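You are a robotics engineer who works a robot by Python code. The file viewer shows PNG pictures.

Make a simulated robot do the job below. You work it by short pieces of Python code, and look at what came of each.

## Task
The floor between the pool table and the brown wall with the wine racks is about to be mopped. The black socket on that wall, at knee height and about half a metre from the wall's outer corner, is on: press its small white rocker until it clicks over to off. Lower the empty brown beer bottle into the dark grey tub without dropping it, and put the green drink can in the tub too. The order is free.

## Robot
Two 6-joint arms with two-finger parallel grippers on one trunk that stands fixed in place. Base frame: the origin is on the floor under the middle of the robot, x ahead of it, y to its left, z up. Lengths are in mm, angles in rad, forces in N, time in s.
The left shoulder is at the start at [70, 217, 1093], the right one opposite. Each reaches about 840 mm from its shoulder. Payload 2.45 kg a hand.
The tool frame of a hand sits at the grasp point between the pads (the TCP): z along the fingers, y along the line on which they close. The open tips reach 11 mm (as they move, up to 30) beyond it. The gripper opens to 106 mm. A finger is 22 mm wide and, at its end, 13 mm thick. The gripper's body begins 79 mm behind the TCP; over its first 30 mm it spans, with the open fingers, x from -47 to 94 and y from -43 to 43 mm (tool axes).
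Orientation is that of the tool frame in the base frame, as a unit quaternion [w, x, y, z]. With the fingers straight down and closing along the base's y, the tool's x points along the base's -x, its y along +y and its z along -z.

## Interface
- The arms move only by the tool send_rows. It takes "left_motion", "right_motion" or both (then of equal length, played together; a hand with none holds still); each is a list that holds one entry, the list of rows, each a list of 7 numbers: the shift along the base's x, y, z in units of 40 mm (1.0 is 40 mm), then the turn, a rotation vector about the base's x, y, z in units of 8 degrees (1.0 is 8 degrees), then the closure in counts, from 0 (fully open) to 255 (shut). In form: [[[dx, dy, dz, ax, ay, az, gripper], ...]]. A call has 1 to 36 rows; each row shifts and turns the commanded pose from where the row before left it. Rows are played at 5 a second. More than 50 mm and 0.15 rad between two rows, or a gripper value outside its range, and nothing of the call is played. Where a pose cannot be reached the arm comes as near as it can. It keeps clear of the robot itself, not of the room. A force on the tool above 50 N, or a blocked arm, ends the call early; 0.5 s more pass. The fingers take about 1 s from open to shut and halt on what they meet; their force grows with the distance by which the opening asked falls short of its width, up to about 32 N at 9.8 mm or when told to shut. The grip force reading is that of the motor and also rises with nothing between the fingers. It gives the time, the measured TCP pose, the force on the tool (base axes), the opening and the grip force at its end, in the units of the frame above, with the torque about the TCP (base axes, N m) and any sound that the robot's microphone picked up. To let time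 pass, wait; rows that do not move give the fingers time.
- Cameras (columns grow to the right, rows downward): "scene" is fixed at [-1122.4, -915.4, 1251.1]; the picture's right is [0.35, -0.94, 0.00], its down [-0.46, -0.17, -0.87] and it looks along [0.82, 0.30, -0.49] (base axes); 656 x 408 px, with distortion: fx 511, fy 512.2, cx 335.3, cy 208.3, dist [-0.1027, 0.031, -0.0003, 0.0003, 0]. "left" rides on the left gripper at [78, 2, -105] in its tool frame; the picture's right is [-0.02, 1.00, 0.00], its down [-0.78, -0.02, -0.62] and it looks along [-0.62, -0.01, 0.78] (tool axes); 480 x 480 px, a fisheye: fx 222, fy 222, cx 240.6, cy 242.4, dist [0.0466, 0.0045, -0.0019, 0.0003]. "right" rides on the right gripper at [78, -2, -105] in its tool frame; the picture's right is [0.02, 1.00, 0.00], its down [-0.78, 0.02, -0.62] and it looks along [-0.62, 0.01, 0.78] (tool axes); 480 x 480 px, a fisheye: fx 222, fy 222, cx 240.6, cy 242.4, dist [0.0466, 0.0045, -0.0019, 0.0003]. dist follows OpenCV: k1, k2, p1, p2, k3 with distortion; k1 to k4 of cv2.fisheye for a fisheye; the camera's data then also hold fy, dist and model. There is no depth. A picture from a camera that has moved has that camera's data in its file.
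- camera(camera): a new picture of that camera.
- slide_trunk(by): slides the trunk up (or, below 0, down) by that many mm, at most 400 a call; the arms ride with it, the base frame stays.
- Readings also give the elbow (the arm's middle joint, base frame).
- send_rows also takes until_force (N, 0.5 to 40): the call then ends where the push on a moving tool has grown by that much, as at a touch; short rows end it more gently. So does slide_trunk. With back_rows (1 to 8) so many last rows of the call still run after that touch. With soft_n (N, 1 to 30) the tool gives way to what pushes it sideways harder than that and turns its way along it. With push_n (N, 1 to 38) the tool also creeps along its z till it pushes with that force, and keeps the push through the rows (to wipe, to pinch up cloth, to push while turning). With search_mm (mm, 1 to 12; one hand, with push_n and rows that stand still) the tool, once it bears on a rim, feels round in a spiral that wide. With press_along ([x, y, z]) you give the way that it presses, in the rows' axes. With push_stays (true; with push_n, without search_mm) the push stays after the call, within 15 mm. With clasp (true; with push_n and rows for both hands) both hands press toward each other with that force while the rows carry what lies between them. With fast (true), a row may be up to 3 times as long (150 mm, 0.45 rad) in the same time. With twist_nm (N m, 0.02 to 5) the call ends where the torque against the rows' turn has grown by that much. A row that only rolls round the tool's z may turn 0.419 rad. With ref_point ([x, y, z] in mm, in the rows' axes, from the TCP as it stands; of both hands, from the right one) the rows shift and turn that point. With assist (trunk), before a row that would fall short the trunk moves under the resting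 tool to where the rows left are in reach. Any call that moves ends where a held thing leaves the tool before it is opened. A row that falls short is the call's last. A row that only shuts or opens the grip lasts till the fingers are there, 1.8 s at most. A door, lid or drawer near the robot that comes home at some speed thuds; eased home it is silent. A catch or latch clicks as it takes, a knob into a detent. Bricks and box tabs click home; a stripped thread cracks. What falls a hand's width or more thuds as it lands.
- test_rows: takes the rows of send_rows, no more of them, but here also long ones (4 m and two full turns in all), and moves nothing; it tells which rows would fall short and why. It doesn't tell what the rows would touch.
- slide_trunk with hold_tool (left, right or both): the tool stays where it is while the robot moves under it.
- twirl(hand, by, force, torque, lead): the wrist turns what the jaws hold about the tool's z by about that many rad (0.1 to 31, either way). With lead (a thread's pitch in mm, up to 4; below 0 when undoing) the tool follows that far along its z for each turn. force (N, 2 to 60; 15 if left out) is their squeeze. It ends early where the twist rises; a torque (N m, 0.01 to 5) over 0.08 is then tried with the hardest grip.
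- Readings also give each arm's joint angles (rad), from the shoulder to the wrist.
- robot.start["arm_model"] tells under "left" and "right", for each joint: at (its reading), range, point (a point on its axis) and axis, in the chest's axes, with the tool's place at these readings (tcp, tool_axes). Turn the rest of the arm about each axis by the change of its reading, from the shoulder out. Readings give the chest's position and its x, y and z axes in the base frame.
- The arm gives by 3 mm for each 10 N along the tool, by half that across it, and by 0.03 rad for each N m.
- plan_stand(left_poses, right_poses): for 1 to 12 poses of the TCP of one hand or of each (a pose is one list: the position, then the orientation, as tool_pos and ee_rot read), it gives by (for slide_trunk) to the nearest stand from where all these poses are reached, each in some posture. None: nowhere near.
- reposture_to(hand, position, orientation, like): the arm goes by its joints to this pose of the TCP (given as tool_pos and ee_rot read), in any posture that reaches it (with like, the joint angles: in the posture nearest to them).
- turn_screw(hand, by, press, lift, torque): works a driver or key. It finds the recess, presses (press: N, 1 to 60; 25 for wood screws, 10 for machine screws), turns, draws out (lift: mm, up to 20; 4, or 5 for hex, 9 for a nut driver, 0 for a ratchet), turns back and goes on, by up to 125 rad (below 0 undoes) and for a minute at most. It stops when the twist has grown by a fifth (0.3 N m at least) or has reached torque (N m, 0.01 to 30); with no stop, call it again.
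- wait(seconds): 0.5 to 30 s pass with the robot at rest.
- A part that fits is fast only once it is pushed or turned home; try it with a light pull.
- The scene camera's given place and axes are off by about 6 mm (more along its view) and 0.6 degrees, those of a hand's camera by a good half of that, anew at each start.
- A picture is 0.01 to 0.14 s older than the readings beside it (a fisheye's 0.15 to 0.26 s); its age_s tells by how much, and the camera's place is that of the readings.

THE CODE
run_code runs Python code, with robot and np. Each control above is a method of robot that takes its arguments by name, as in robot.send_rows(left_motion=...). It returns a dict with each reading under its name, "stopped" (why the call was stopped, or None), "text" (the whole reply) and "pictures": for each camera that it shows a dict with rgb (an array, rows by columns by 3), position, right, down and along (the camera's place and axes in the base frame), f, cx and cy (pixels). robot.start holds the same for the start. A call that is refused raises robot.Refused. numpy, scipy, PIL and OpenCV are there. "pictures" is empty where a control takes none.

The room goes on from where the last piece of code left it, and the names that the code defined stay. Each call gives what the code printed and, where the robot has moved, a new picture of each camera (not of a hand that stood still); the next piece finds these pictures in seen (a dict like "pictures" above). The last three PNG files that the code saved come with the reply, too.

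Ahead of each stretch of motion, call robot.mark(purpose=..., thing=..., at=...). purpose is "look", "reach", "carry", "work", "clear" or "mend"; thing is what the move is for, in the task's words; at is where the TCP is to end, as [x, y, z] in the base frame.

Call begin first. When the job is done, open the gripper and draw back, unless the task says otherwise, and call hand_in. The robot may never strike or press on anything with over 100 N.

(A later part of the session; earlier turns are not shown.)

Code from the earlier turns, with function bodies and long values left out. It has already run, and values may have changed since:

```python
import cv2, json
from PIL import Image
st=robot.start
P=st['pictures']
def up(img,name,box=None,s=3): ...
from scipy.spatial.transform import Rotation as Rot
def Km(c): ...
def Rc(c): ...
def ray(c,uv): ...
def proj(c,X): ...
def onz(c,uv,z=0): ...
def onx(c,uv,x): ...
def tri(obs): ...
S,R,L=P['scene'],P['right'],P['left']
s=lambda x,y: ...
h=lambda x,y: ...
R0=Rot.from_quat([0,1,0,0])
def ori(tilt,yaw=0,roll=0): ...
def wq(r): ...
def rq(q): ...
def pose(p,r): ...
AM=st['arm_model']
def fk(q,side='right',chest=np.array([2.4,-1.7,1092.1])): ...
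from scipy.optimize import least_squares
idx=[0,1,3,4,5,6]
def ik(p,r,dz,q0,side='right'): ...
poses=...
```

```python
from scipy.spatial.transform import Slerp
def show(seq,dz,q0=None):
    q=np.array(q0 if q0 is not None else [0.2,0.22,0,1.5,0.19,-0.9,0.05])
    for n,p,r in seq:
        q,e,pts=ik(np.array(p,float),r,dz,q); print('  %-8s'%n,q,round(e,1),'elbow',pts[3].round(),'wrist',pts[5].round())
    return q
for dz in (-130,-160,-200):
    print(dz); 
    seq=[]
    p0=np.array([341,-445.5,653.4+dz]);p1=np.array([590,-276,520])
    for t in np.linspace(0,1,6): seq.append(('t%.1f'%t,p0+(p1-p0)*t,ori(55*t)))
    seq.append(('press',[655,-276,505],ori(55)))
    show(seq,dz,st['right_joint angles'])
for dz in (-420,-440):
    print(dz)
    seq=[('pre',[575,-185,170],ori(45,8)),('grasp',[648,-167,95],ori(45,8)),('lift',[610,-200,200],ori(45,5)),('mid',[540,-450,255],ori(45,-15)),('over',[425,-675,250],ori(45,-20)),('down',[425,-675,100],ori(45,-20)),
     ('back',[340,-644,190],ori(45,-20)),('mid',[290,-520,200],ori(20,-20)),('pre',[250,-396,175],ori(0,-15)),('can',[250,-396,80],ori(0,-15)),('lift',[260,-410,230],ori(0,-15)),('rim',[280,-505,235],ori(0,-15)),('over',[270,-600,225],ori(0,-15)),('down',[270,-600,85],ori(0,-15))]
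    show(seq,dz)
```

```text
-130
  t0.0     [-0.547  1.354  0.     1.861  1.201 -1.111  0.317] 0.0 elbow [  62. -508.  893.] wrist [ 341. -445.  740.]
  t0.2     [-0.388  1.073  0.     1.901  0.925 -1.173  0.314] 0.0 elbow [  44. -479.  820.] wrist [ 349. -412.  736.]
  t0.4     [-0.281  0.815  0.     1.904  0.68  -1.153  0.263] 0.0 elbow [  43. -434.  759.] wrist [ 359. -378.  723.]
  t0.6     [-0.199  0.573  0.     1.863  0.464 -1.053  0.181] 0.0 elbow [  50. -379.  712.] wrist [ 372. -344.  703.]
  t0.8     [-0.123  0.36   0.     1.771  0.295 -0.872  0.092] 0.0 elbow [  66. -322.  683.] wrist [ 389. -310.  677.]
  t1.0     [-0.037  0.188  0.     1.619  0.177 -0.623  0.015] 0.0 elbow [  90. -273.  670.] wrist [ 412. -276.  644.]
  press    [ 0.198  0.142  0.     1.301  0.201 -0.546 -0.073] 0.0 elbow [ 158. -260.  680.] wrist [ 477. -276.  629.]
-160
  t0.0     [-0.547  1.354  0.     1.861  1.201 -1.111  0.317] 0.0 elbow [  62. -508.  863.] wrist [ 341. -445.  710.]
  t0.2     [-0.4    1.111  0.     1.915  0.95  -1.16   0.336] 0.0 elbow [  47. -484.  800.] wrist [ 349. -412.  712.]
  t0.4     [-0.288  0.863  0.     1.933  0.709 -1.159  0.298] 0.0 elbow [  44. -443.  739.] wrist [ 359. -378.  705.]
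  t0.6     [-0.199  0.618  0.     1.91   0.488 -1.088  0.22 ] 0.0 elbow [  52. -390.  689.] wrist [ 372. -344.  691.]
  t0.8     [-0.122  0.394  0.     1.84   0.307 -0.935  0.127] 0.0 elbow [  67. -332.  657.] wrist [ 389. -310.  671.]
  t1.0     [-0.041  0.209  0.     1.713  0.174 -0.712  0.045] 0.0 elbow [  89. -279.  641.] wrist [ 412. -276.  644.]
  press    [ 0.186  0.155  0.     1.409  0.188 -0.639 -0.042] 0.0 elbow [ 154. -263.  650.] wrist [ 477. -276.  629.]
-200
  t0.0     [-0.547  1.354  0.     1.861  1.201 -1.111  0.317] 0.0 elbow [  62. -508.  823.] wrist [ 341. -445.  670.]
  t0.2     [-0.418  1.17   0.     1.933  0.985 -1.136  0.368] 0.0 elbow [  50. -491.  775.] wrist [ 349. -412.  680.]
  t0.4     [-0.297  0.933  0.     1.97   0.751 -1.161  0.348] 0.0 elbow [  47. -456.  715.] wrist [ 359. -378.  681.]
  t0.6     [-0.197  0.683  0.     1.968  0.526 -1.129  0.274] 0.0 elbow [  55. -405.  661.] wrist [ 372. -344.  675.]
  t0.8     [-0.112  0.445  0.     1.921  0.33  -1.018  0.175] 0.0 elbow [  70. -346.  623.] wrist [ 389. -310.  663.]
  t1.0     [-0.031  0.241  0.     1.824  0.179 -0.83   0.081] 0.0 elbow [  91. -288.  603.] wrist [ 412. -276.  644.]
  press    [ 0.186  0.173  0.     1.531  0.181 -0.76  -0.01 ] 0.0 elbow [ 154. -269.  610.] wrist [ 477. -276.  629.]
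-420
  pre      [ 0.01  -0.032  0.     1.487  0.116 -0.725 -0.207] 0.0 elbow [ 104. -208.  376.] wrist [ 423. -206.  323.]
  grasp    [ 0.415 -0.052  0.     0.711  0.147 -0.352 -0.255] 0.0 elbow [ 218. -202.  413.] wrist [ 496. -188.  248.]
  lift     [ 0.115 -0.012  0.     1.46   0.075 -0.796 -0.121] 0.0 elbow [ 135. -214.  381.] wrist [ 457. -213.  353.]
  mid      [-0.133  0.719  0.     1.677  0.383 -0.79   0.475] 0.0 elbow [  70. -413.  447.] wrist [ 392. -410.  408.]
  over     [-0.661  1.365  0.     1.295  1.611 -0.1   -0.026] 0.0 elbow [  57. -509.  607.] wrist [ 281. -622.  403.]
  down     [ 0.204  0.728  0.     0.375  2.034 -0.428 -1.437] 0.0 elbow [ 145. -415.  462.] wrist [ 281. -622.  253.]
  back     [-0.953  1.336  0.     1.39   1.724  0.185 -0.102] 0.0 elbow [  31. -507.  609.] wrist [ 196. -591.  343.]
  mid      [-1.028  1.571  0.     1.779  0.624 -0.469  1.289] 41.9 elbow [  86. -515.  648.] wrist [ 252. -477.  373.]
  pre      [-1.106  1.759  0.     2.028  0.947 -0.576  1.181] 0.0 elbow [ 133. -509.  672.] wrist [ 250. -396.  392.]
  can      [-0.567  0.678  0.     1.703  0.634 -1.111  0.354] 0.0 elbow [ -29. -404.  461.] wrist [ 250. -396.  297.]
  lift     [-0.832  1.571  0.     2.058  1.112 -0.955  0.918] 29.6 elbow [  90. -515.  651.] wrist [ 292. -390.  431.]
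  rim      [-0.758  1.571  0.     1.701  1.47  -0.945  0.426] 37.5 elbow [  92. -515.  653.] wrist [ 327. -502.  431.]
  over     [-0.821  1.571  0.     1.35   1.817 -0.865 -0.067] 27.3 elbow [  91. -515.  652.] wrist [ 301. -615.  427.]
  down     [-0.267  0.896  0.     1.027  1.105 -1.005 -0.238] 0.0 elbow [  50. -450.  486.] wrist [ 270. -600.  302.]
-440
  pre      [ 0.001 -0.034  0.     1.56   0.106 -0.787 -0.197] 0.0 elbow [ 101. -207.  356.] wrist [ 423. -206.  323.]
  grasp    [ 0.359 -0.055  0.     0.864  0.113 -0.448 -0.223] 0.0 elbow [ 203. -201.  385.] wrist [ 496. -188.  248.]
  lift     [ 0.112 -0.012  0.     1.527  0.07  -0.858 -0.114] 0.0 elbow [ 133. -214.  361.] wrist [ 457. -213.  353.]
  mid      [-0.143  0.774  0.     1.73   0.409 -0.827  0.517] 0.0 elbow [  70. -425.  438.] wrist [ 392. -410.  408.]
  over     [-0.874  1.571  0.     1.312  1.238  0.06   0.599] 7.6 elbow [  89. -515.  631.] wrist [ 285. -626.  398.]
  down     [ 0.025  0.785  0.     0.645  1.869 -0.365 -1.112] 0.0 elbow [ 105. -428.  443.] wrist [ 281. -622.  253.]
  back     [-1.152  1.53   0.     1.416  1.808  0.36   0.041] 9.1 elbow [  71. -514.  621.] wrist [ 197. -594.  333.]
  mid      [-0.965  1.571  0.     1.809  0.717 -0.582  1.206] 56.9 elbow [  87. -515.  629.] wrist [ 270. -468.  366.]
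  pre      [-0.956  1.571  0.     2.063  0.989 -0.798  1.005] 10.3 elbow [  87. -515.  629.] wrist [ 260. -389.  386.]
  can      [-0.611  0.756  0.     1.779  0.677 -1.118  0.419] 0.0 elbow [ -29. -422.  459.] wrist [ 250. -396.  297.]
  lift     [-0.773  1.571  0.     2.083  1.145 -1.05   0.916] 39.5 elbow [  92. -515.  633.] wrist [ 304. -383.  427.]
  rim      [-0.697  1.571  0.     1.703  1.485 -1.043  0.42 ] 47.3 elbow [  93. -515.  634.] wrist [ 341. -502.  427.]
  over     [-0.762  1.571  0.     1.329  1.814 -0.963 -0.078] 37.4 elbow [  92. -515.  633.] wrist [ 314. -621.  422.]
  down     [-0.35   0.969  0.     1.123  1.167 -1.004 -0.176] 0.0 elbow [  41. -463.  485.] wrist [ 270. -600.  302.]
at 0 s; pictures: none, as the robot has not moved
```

```python
from scipy.interpolate import CubicSpline, PchipInterpolator
def cur(r,side='right'): return np.array(r[side+'_tool_pos'],float), rq(r[side+'_ee_rot'])
def rows_from(ps,rs,gs):
    out=[]
    for i in range(1,len(ps)):
        out.append([float(v) for v in np.r_[(ps[i]-ps[i-1])/40,np.degrees((rs[i]*rs[i-1].inv()).as_rotvec())/8,gs[i]]])
    return out
def ease(n,a=0.3):
    t=(np.arange(n)+.5)/n; v=np.minimum(1,np.minimum(t/a,(1-t)/a)); v=np.sin(v*np.pi/2); s_=np.r_[0,np.cumsum(v)]; return s_/s_[-1]
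def bez(cp,u):
    cp=[np.array(c,float) for c in cp]
    while len(cp)>1: cp=[cp[i]*(1-u)+cp[i+1]*u for i in range(len(cp)-1)]
    return cp[0]
def rounded(wps,rad):
    wps=[np.array(w,float) for w in wps]; pts=[wps[0]]
    if np.isscalar(rad): rad=[rad]*(len(wps)-2)
    for i in range(1,len(wps)-1):
        a,b,c=wps[i-1:i+2]; la,lc=np.linalg.norm(a-b),np.linalg.norm(c-b)
        ra=min(rad[i-1],la*(1 if i==1 else .5)); rc=min(rad[i-1],lc*(1 if i==len(wps)-2 else .5))
        pts+=[bez([b+(a-b)*ra/la,b,b+(c-b)*rc/lc],u) for u in np.linspace(0,1,25)]
    pts.append(wps[-1]); return np.array(pts)
def path(wps,r0,r1,g0,g1,n,rad=60,rwin=(0,1),gwin=(0,1),a=0.3):
    pts=rounded(wps,rad); d=np.r_[0,np.cumsum(np.linalg.norm(np.diff(pts,axis=0),axis=1))]
    e=ease(n,a); ps=np.stack([np.interp(e*d[-1],d,pts[:,k]) for k in range(3)],1)
    w=lambda win:np.clip((e-win[0])/(win[1]-win[0]),0,1)
    dv=(r1*r0.inv()).as_rotvec(); rs=[Rot.from_rotvec(dv*u)*r0 for u in w(rwin)]
    gs=np.round(g0+(g1-g0)*w(gwin))
    rows=rows_from(ps,rs,gs); A=np.array(rows)
    print('len %.0f, max step %.1f mm, %.3f rad'%(d[-1],np.linalg.norm(A[:,:3],axis=1).max()*40,np.radians(np.linalg.norm(A[:,3:6],axis=1).max()*8)))
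    return rows,ps,rs
dz=-355
show([('pre',[590,-175,245],ori(45,5)),('grasp',[641,-167,190],ori(45,5)),('lift',[600,-220,300],ori(45,0)),('mid',[520,-450,345],ori(45,-25)),('over',[420,-655,340],ori(45,-45)),('down',[420,-655,195],ori(45,-45)),
     ('back',[375,-610,260],ori(45,-45)),('mid',[300,-480,220],ori(20,-30)),('pre',[250,-396,175],ori(0,-15)),('can',[250,-396,90],ori(0,-15)),('lift',[260,-410,230],ori(0,-15)),('rim',[265,-500,240],ori(0,-15)),('over',[260,-585,230],ori(0,-15)),('down',[260,-585,95],ori(0,-15))],dz)
robot.mark(purpose='reach',thing="the black socket's white rocker",at=[620,-276,505])
r=robot.slide_trunk(by=-150); print(r['text'])
p,o=cur(r)
rows,ps,rs=path([p,[585,-290,505]],o,ori(55),0,255,12,gwin=(0.05,.8))
print(robot.test_rows(right_motion=[rows])['text'])
```

```text
pre      [ 0.054 -0.081  0.     1.466  0.003 -0.741 -0.117] 0.0 elbow [ 117. -193.  443.] wrist [ 437. -188.  398.]
  grasp    [ 0.304 -0.074  0.     0.973 -0.007 -0.497 -0.089] 0.0 elbow [ 188. -195.  464.] wrist [ 488. -180.  343.]
  lift     [ 0.076  0.008  0.     1.615  0.009 -0.908  0.001] 0.0 elbow [ 123. -220.  444.] wrist [ 447. -220.  453.]
  mid      [-0.185  0.753  0.     1.825  0.22  -0.955  0.776] 0.0 elbow [  60. -421.  519.] wrist [ 381. -385.  498.]
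  over     [-0.792  1.571  0.     1.572  0.28  -0.563  1.862] 7.3 elbow [  91. -515.  717.] wrist [ 318. -544.  488.]
  down     [-0.154  0.756  0.     1.066  0.158 -0.424  0.969] 0.0 elbow [  67. -421.  520.] wrist [ 312. -546.  348.]
  back     [-0.652  1.113  0.     1.604  0.023 -0.631  1.625] 0.0 elbow [  14. -484.  616.] wrist [ 266. -501.  413.]
  mid      [-0.882  1.258  0.     1.851  0.526 -0.642  1.241] 0.0 elbow [  19. -500.  657.] wrist [ 236. -443.  424.]
  pre      [-0.635  0.801  0.     1.815  0.702 -1.117  0.455] 0.0 elbow [ -28. -431.  554.] wrist [ 250. -396.  392.]
  can      [-0.446  0.519  0.     1.47   0.547 -1.04   0.203] 0.0 elbow [ -14. -365.  492.] wrist [ 250. -396.  307.]
  lift     [-0.787  1.213  0.     1.951  0.934 -0.97   0.696] 0.0 elbow [  18. -496.  644.] wrist [ 260. -410.  447.]
  rim      [-0.954  1.571  0.     1.711  1.385 -0.657  0.494] 9.2 elbow [  87. -515.  714.] wrist [ 275. -499.  451.]
  over     [-0.876  1.458  0.     1.437  1.621 -0.693  0.051] 0.0 elbow [  64. -513.  694.] wrist [ 260. -585.  447.]
  down     [-0.126  0.743  0.     0.803  0.992 -0.933 -0.364] 0.0 elbow [  73. -419.  517.] wrist [ 260. -585.  312.]
clock: 2.5
left_tool_pos: [422.3, 215.6, 504.8]
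left_ee_rot: [-0.001, 0.0, 1.0, 0.001]
left_ft_force: [-0.4, 0.2, -0.5]
left_wrist_torque: [-0.03, -0.02, -0.01]
left_width: 105.8
left_gripper_force: 0.0
left_joint angles: [0.026, 0.0, 0.0, 1.873, 0.0, -1.899, 0.0]
left_elbow: [106.1, 214.6, 648.6]
right_tool_pos: [340.0, -445.5, 504.5]
right_ee_rot: [-0.002, 0.0, 1.0, 0.001]
right_ft_force: [0.0, 0.8, 0.0]
right_wrist_torque: [0.0, -0.02, 0.01]
right_width: 105.8
right_gripper_force: 0.1
right_joint angles: [-0.578, 1.407, 0.0, 1.868, 1.234, -1.068, 0.335]
right_elbow: [67.8, -510.4, 887.3]
trunk travel left (down, up): [-416.0, 524.0]
chest position: [1.5, -0.7, 943.9]
chest axes: [[1.0, 0.0, -0.0018], [0.0, 1.0, 0.0012], [0.0018, -0.0012, 1.0]]
len 290, max step 30.8 mm, 0.102 rad
every row is in reach
at 3 s; pictures: scene, right, left
```

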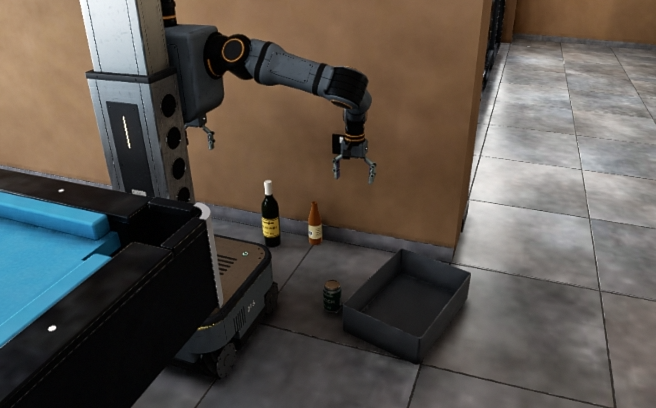

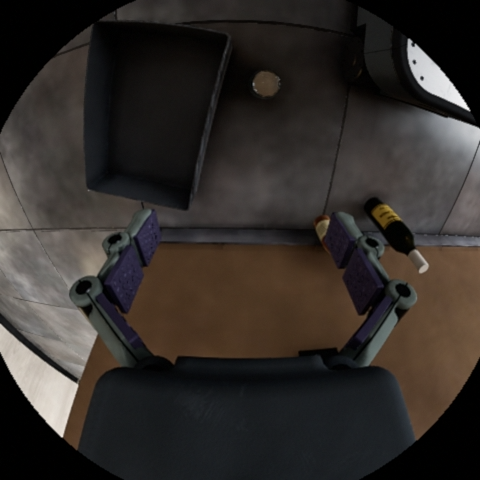

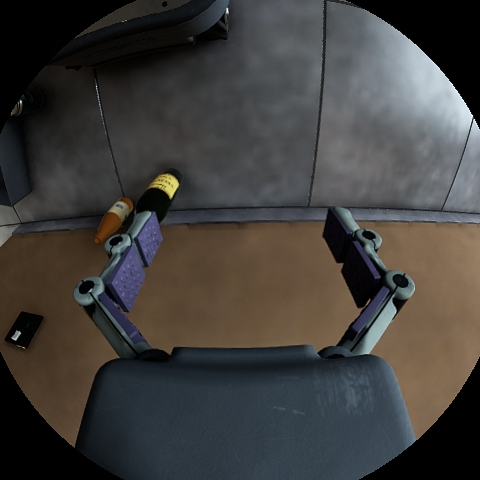

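```python
R1,L1=seen['right'],seen['left']
rows,ps,rs=path([p,[595,-316,512]],o,ori(55),0,255,12,gwin=(0.05,.8))
r=robot.send_rows(right_motion=[rows]); print(r['text'])
R2=robot.camera(camera='right')['pictures']['right']
L2=robot.camera(camera='left')['pictures']['left']
def crop(c,X,name,w=40,sc=12,gam=1.0):
    u,v=proj(c,X) if len(X)==3 else X; b=(int(u)-w,int(v)-w,int(u)+w,int(v)+w)
    img=(255*(c['rgb']/255.)**gam).astype(np.uint8)
    up(img,name,b,sc); print(name,b,sc); return lambda x,y:(b[0]+(x+.5)/sc-.5,b[1]+(y+.5)/sc-.5)
fa=crop(R2,[683,-286,485],'a.png',60,9,.7)
fb=crop(L2,[683,-276,490],'b.png',30,16,.8)
```

```text
len 286, max step 30.4 mm, 0.102 rad
clock: 6.1
left_tool_pos: [423.6, 216.7, 504.0]
left_ee_rot: [-0.001, 0.0, 1.0, 0.001]
left_ft_force: [0.3, -0.5, -0.2]
left_wrist_torque: [-0.02, 0.03, -0.02]
left_width: 105.8
left_gripper_force: 0.0
left_joint angles: [0.024, 0.0, 0.0, 1.873, -0.002, -1.897, 0.0]
left_elbow: [106.1, 214.6, 648.6]
right_tool_pos: [595.5, -315.9, 514.5]
right_ee_rot: [0.463, 0.001, 0.886, 0.001]
right_ft_force: [0.5, 0.5, 0.6]
right_wrist_torque: [0.03, -0.05, -0.01]
right_width: 0.2
right_gripper_force: 24.9
right_joint angles: [-0.024, 0.325, 0.0, 1.614, 0.305, -0.623, 0.026]
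right_elbow: [90.6, -313.8, 660.5]
right joints allow a turn about the tool's z of: [2.967, -2.967]
trunk travel left (down, up): [-416.0, 524.0]
chest position: [2.3, -0.4, 942.9]
chest axes: [[1.0, 0.0, -0.0022], [0.0, 1.0, 0.0004], [0.0022, -0.0004, 1.0]]
a.png (209, 143, 329, 263) 9
b.png (-15, 304, 45, 364) 16
at 6 s; pictures: scene, right, a.png, b.png
```

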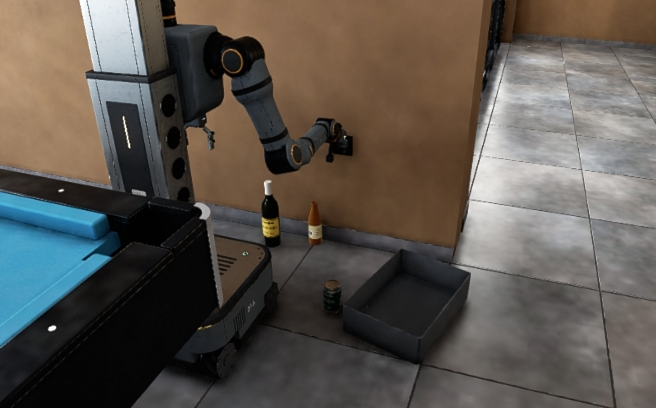

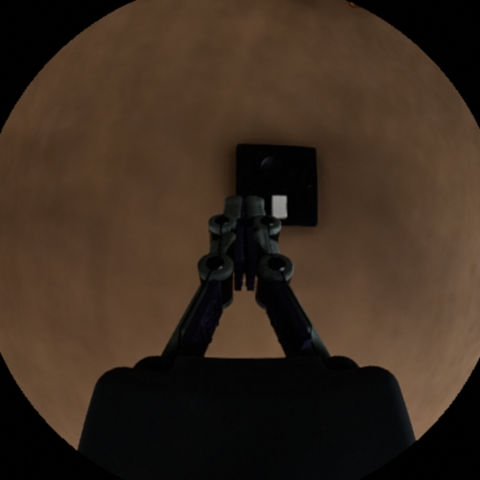

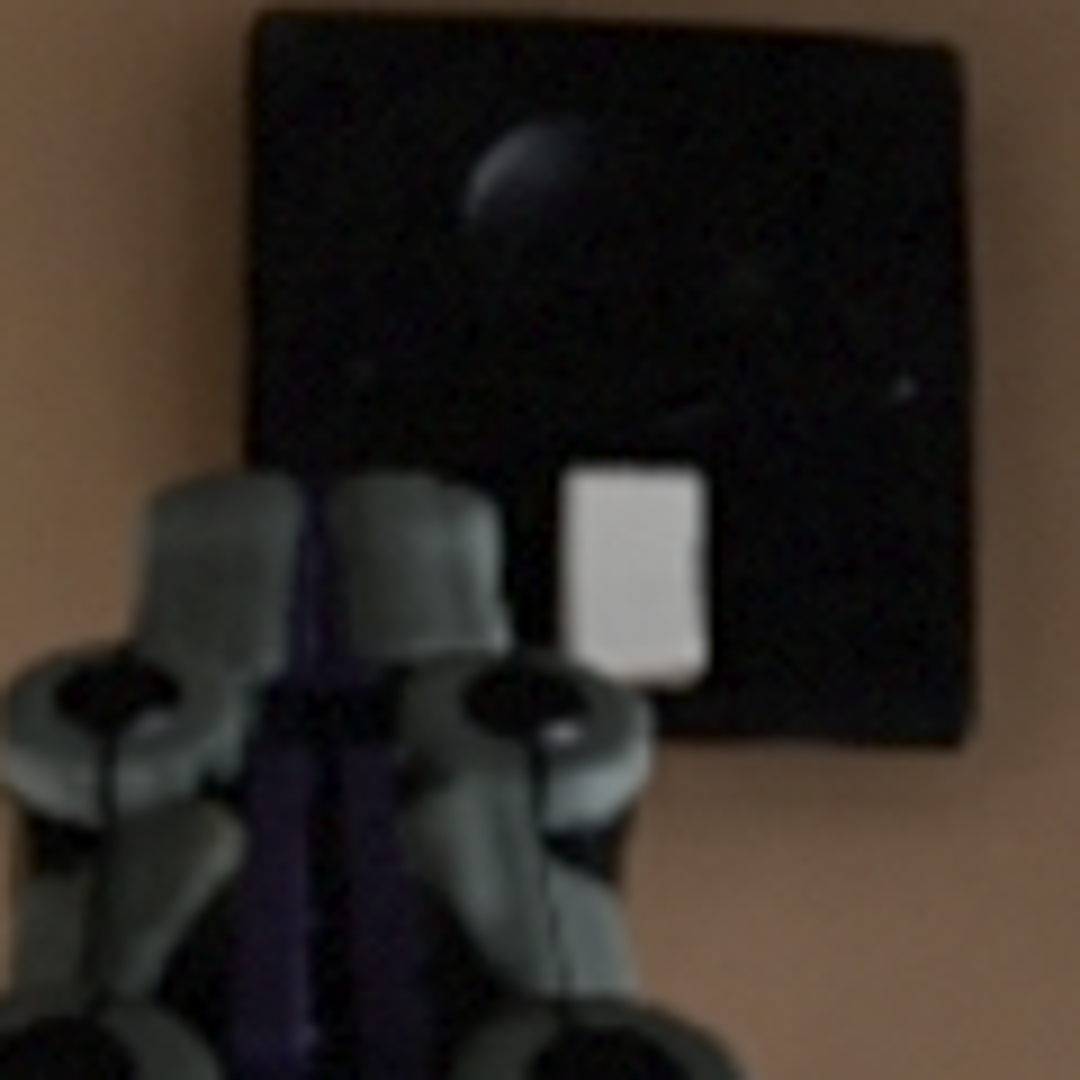

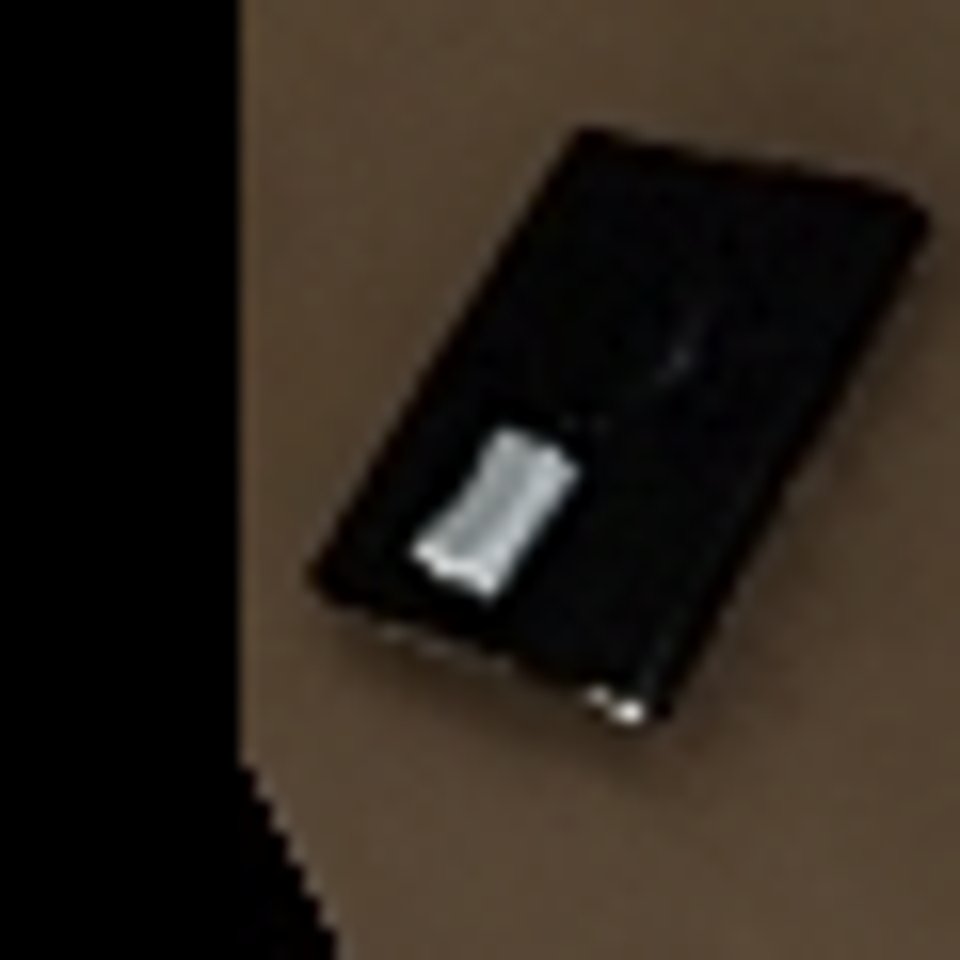

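```python
print(tri([(R2,fa(635,575)),(L2,fb(492,508))]),tri([(R2,fa(635,575)),(R,h(779,786))]),tri([(R2,fa(635,575)),(L2,fb(492,508)),(R,h(779,786)),(L,h(118,715))]))
for n,uv in dict(a=(563,468),b=(706,470),c=(708,675),d=(565,680),p1=(255,12),p2=(962,45),p3=(970,750),p4=(245,450)).items(): print(n,onx(R2,fa(*uv),685 if len(n)==1 else 690))
p,o=cur(r)
# fingertip edge in tool frame
for uv in [(315,475),(150,520),(498,520),(115,697),(527,703)]:
    oo,d=ray(R2,fa(*uv)); ot=o.inv().apply(oo-p); dt=o.inv().apply(d); print(uv,[(ot+dt*(x-ot[0])/dt[0]).round(1) for x in (11,15)])
def rect(c,x0=690,yc=-276,zc=480,w=50,s_=5):
    ys=yc+w-np.arange(2*w*s_)/s_; zs=zc+w-np.arange(2*w*s_)/s_
    Y,Z=np.meshgrid(ys,zs); uv=proj(c,np.stack([np.full(Y.size,x0),Y.ravel(),Z.ravel()],1)).astype(np.float32)
    return cv2.remap(c['rgb'],uv[:,0].reshape(Y.shape),uv[:,1].reshape(Y.shape),cv2.INTER_CUBIC)
Image.fromarray(np.vstack([np.hstack([rect(c) for c in (R,R2,S)]),np.hstack([rect(c) for c in (L,L1,L2)])])).save('a.png')
```

```text
(array([ 683.1, -276.4,  489.5]), [2.2, 2.2]) (array([ 686.2, -275.9,  486.8]), [0.5, 0.5]) (array([ 684.2, -277. ,  489.6]), [2.7, 1.9, 1.5, 2.3])
a [ 685.    -283.93   475.299]
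b [ 685.    -267.642  474.925]
c [ 685.    -267.242  498.047]
d [ 685.    -283.476  499.015]
p1 [ 690.    -319.076  420.704]
p2 [ 690.    -233.953  419.829]
p3 [ 690.    -234.198  505.564]
p4 [ 690.    -319.372  473.272]
(315, 475) [array([11. ,  2.7, 32. ]), array([15. ,  2.5, 23.9])]
(150, 520) [array([11. , -9.4, 24.3]), array([15. , -8.9, 16.6])]
(498, 520) [array([11. , 16. , 25.4]), array([15. , 15. , 17.7])]
(115, 697) [array([ 11. , -10.2,   0.4]), array([15. , -9.7, -5.8])]
(527, 703) [array([11. , 15.6,  0.6]), array([15. , 14.7, -5.7])]
at 6 s; pictures: a.png
```

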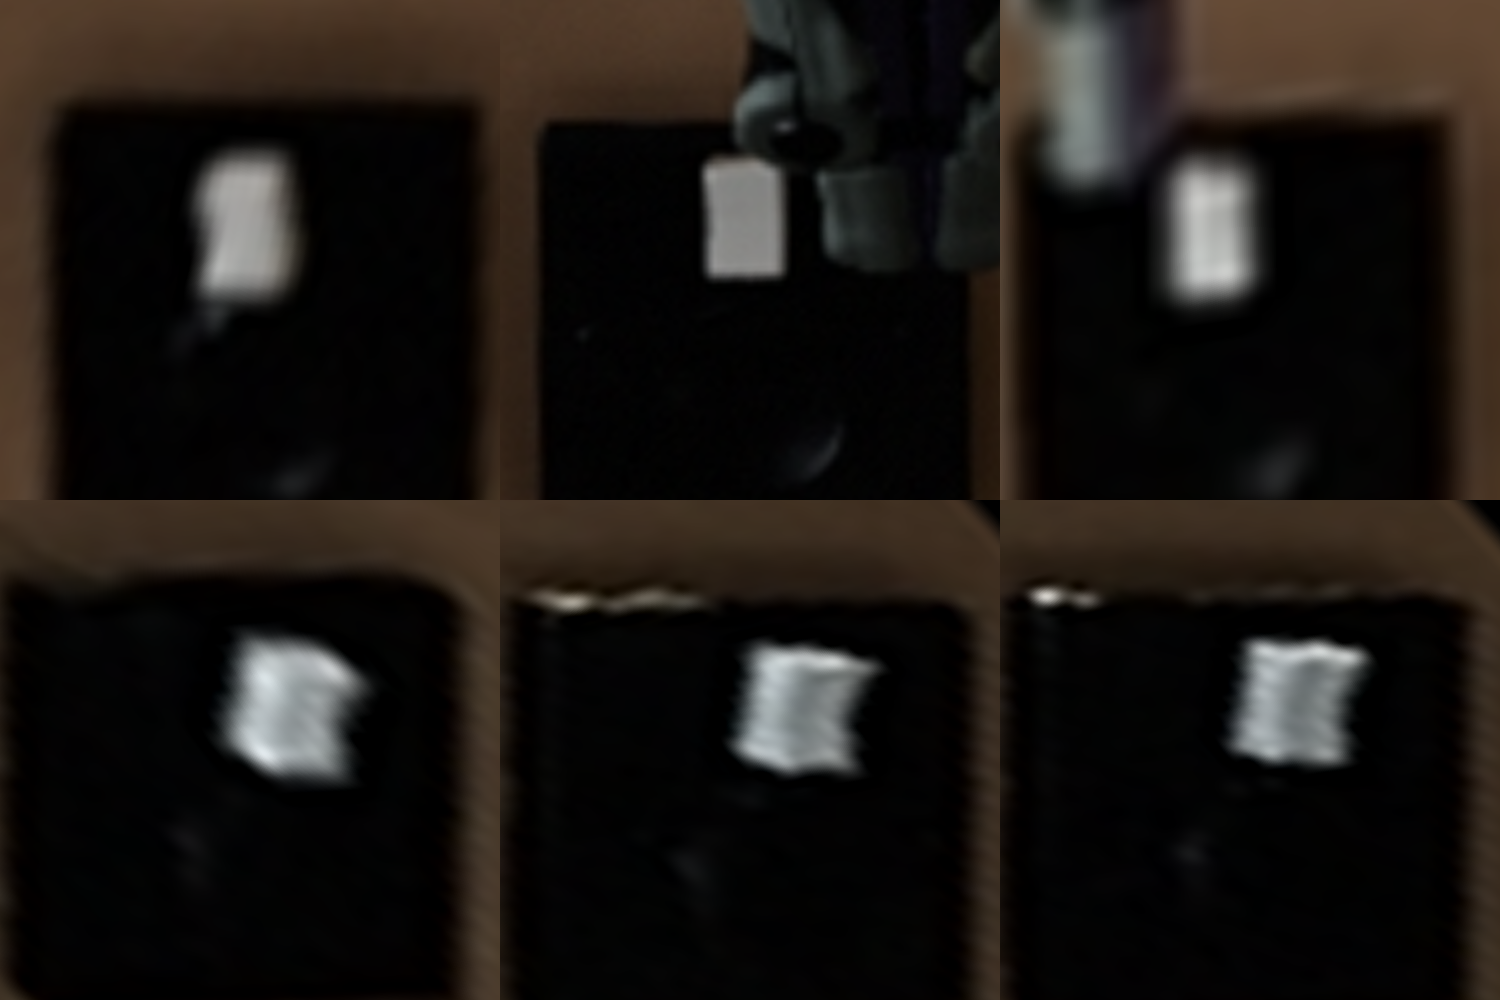

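```python
robot.mark(purpose='reach',thing="the black socket's white rocker",at=[642,-278,505])
p,o=cur(r)
rows,ps,rs=path([p,[627,-278.3,505],[642,-278.3,505]],o,ori(55),255,255,6,rad=14)
r=robot.send_rows(right_motion=[rows]); print(r['right_tool_pos'],r['right_ee_rot'],r['right_ft_force'],r['stopped'])
p,o=cur(r)
robot.mark(purpose='work',thing="the black socket's white rocker",at=[657,-278,505])
e=np.array([0,-278.3-p[1],505-p[2]])
rows=[list((np.array([1.2,0,0])+(e/3 if i<3 else 0))/40)+[0,0,0,255] for i in range(20)]
r=robot.send_rows(right_motion=[rows],until_force=7); print(r['text'])
L3=robot.camera(camera='left')['pictures']['left']
fb=crop(L3,[675,-276,490],'b.png',30,16,.8)
```

```text
len 63, max step 13.2 mm, 0.001 rad
[640.3, -279.1, 504.3] [0.461, -0.001, 0.887, -0.003] [0.4, -0.6, 0.7] None
clock: 11.4
left_tool_pos: [423.7, 216.8, 504.0]
left_ee_rot: [-0.001, 0.0, 1.0, 0.001]
left_ft_force: [-1.1, 0.5, 0.2]
left_wrist_torque: [0.04, 0.02, 0.01]
left_width: 105.8
left_gripper_force: 0.1
left_joint angles: [0.024, 0.0, 0.0, 1.873, 0.0, -1.897, 0.0]
left_elbow: [106.1, 214.6, 648.6]
right_tool_pos: [655.4, -276.9, 505.7]
right_ee_rot: [0.46, -0.001, 0.888, -0.003]
right_ft_force: [-3.3, -0.1, -0.1]
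right_wrist_torque: [-0.01, 0.01, -0.02]
right_width: 0.2
right_gripper_force: 25.9
right_joint angles: [0.192, 0.154, 0.0, 1.375, 0.185, -0.611, -0.049]
right_elbow: [153.1, -260.5, 660.6]
right joints allow a turn about the tool's z of: [2.967, -2.967]
trunk travel left (down, up): [-416.0, 524.0]
chest position: [2.3, -0.2, 942.9]
chest axes: [[1.0, 0.0001, -0.0022], [-0.0001, 1.0, 0.0003], [0.0022, -0.0003, 1.0]]
heard: click
stopped in row 16 (right hand): the force on the tool changed by as much as was asked; the commanded pose now lies on the row's line, as far along as the tool got
b.png (-17, 302, 43, 362) 16
at 11 s; pictures: scene, right, b.png
```

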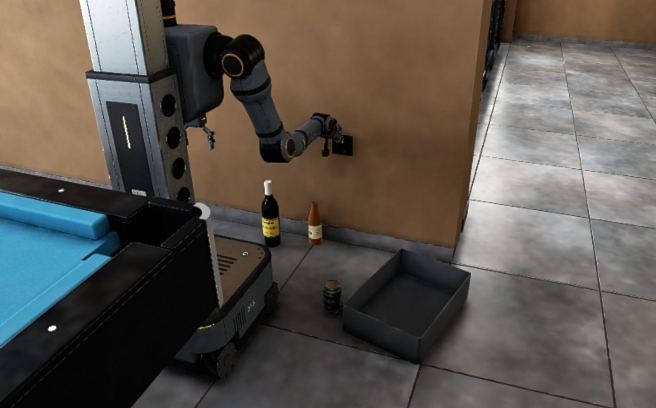

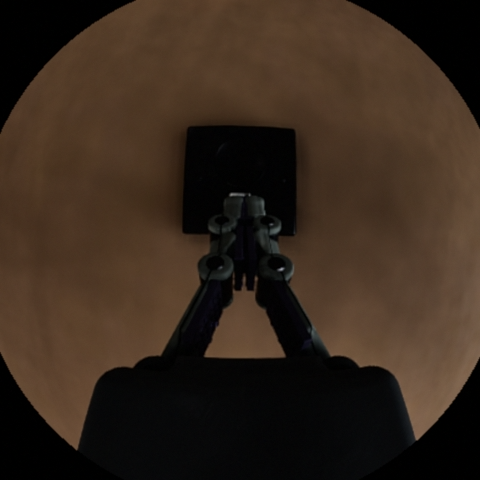

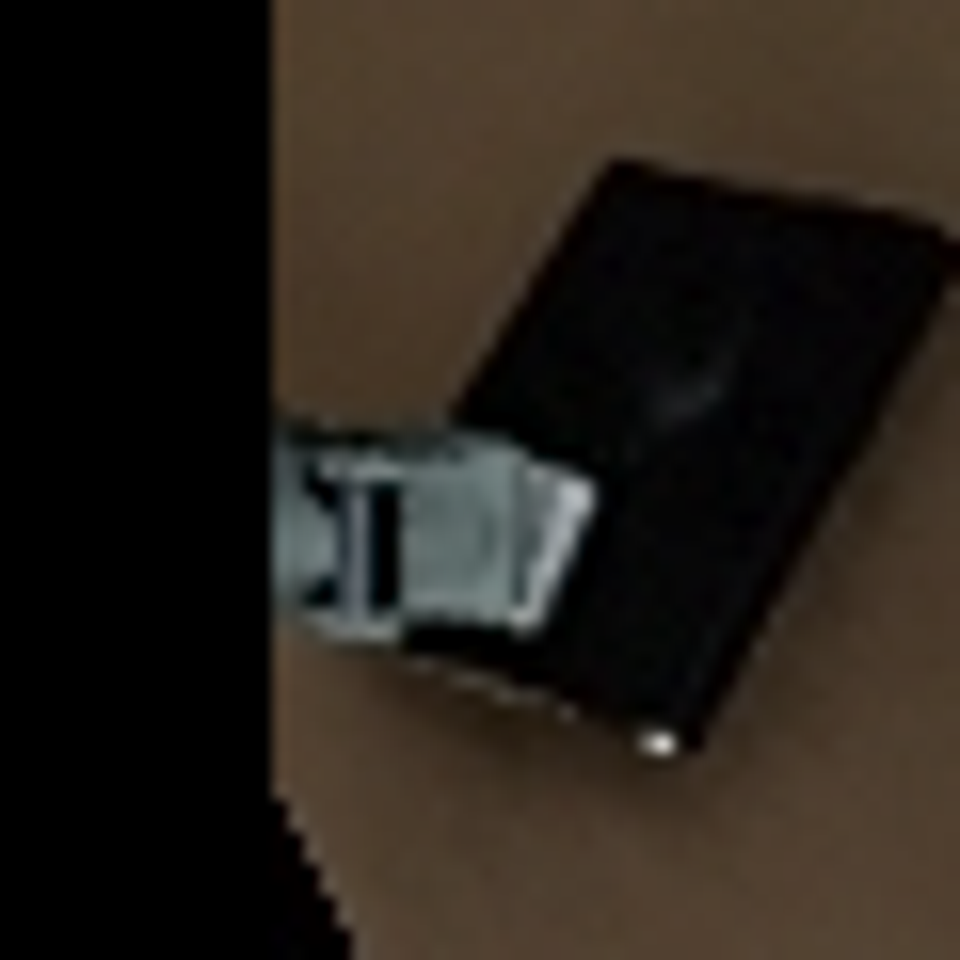

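```python
robot.mark(purpose='clear',thing="the black socket's white rocker",at=[570,-170,461])
p,o=cur(r)
rows,ps,rs=path([p,[610,p[1],p[2]],[570,-170,461]],o,ori(45),255,85,9,rad=35,rwin=(.2,1),gwin=(.2,1))
print(robot.test_rows(right_motion=[rows])['text'])
r=robot.send_rows(right_motion=[rows]); print(r['text'])
L4=robot.camera(camera='left')['pictures']['left']; R4=robot.camera(camera='right')['pictures']['right']
Image.fromarray(np.vstack([np.hstack([rect(c) for c in (L2,L4)]),np.hstack([rect(c) for c in (R2,R4)])])).save('a.png')
```

```text
len 159, max step 22.5 mm, 0.030 rad
every row is in reach
clock: 13.6
left_tool_pos: [423.6, 217.0, 503.8]
left_ee_rot: [-0.001, 0.0, 1.0, 0.001]
left_ft_force: [0.3, -0.2, -0.2]
left_wrist_torque: [0.01, 0.02, 0.01]
left_width: 105.8
left_gripper_force: 0.1
left_joint angles: [0.024, 0.0, 0.0, 1.873, -0.002, -1.897, 0.0]
left_elbow: [106.1, 214.6, 648.6]
right_tool_pos: [570.8, -170.5, 460.6]
right_ee_rot: [0.386, 0.001, 0.923, 0.0]
right_ft_force: [-0.1, 0.1, 0.0]
right_wrist_torque: [0.04, 0.01, -0.01]
right_width: 70.9
right_gripper_force: 0.1
right_joint angles: [-0.023, -0.14, 0.0, 1.576, -0.136, -0.759, -0.003]
right_elbow: [92.4, -178.0, 648.5]
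right joints allow a turn about the tool's z of: [2.967, -2.967]
trunk travel left (down, up): [-416.0, 524.0]
chest position: [1.9, -0.9, 943.8]
chest axes: [[1.0, 0.0, -0.0022], [0.0, 1.0, -0.0002], [0.0022, 0.0002, 1.0]]
at 14 s; pictures: scene, right, a.png
```

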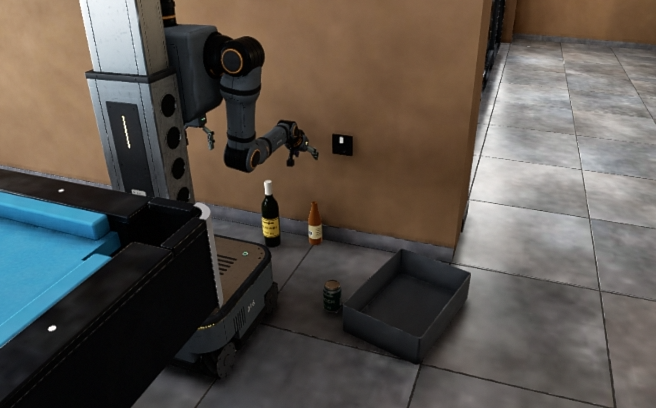

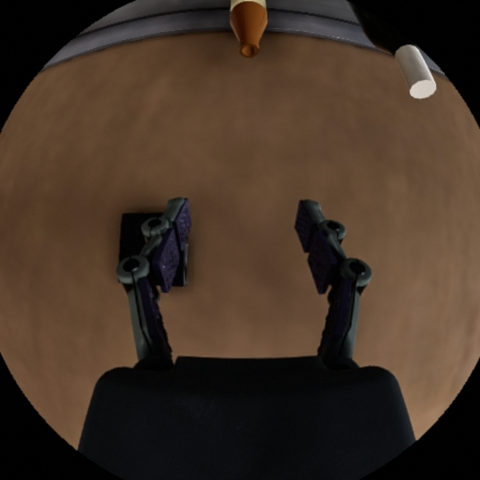

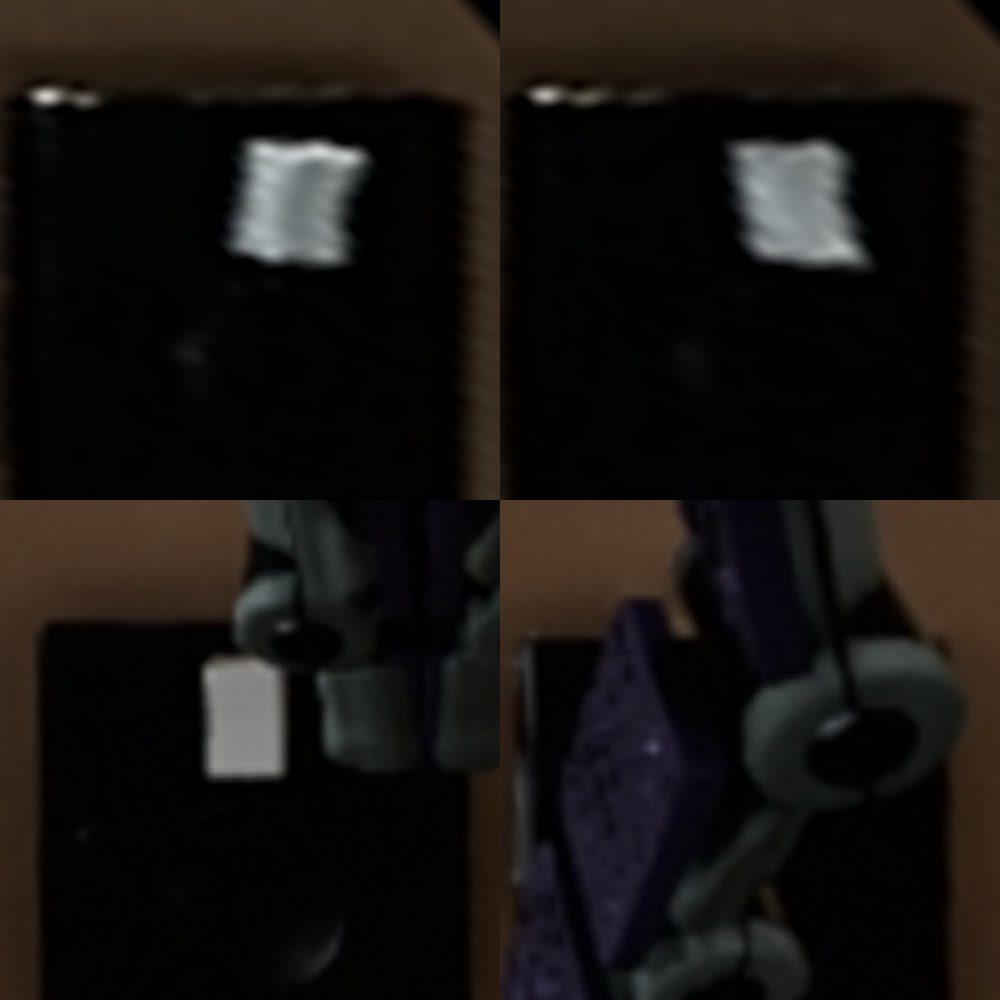

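```python
robot.mark(purpose='reach',thing='the empty brown beer bottle',at=[641,-168,190])
r=robot.slide_trunk(by=-195); print(r['text'])
L5=robot.camera(camera='left')['pictures']['left']; R5=robot.camera(camera='right')['pictures']['right']
fa=crop(R5,[648,-167,170],'a.png',70,8,.7)
fb=crop(R4,[648,-167,200],'b.png',40,12,.7)
fc=crop(R5,(240,240),'c.png',130,4.5,.55)
```

```text
clock: 16.6
left_tool_pos: [423.3, 216.8, 309.7]
left_ee_rot: [-0.001, 0.0, 1.0, 0.0]
left_ft_force: [-0.2, 0.1, -0.4]
left_wrist_torque: [0.01, 0.01, 0.0]
left_width: 105.8
left_gripper_force: 0.0
left_joint angles: [0.026, 0.0, 0.0, 1.873, -0.002, -1.899, 0.0]
left_elbow: [105.3, 216.3, 454.7]
right_tool_pos: [570.7, -170.2, 265.5]
right_ee_rot: [0.385, -0.001, 0.923, 0.001]
right_ft_force: [-0.4, -0.2, -0.2]
right_wrist_torque: [0.01, 0.02, 0.01]
right_width: 70.9
right_gripper_force: 0.0
right_joint angles: [-0.021, -0.141, 0.0, 1.574, -0.134, -0.761, -0.005]
right_elbow: [94.8, -174.3, 456.1]
trunk travel left (down, up): [-221.0, 719.0]
chest position: [2.5, 0.6, 748.2]
chest axes: [[1.0, 0.0, -0.0022], [0.0, 1.0, -0.0002], [0.0022, 0.0002, 1.0]]
a.png (172, 83, 312, 223) 8
b.png (204, 12, 284, 92) 12
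c.png (110, 110, 370, 370) 4.5
at 17 s; pictures: scene, right, left, a.png, b.png, c.png
```

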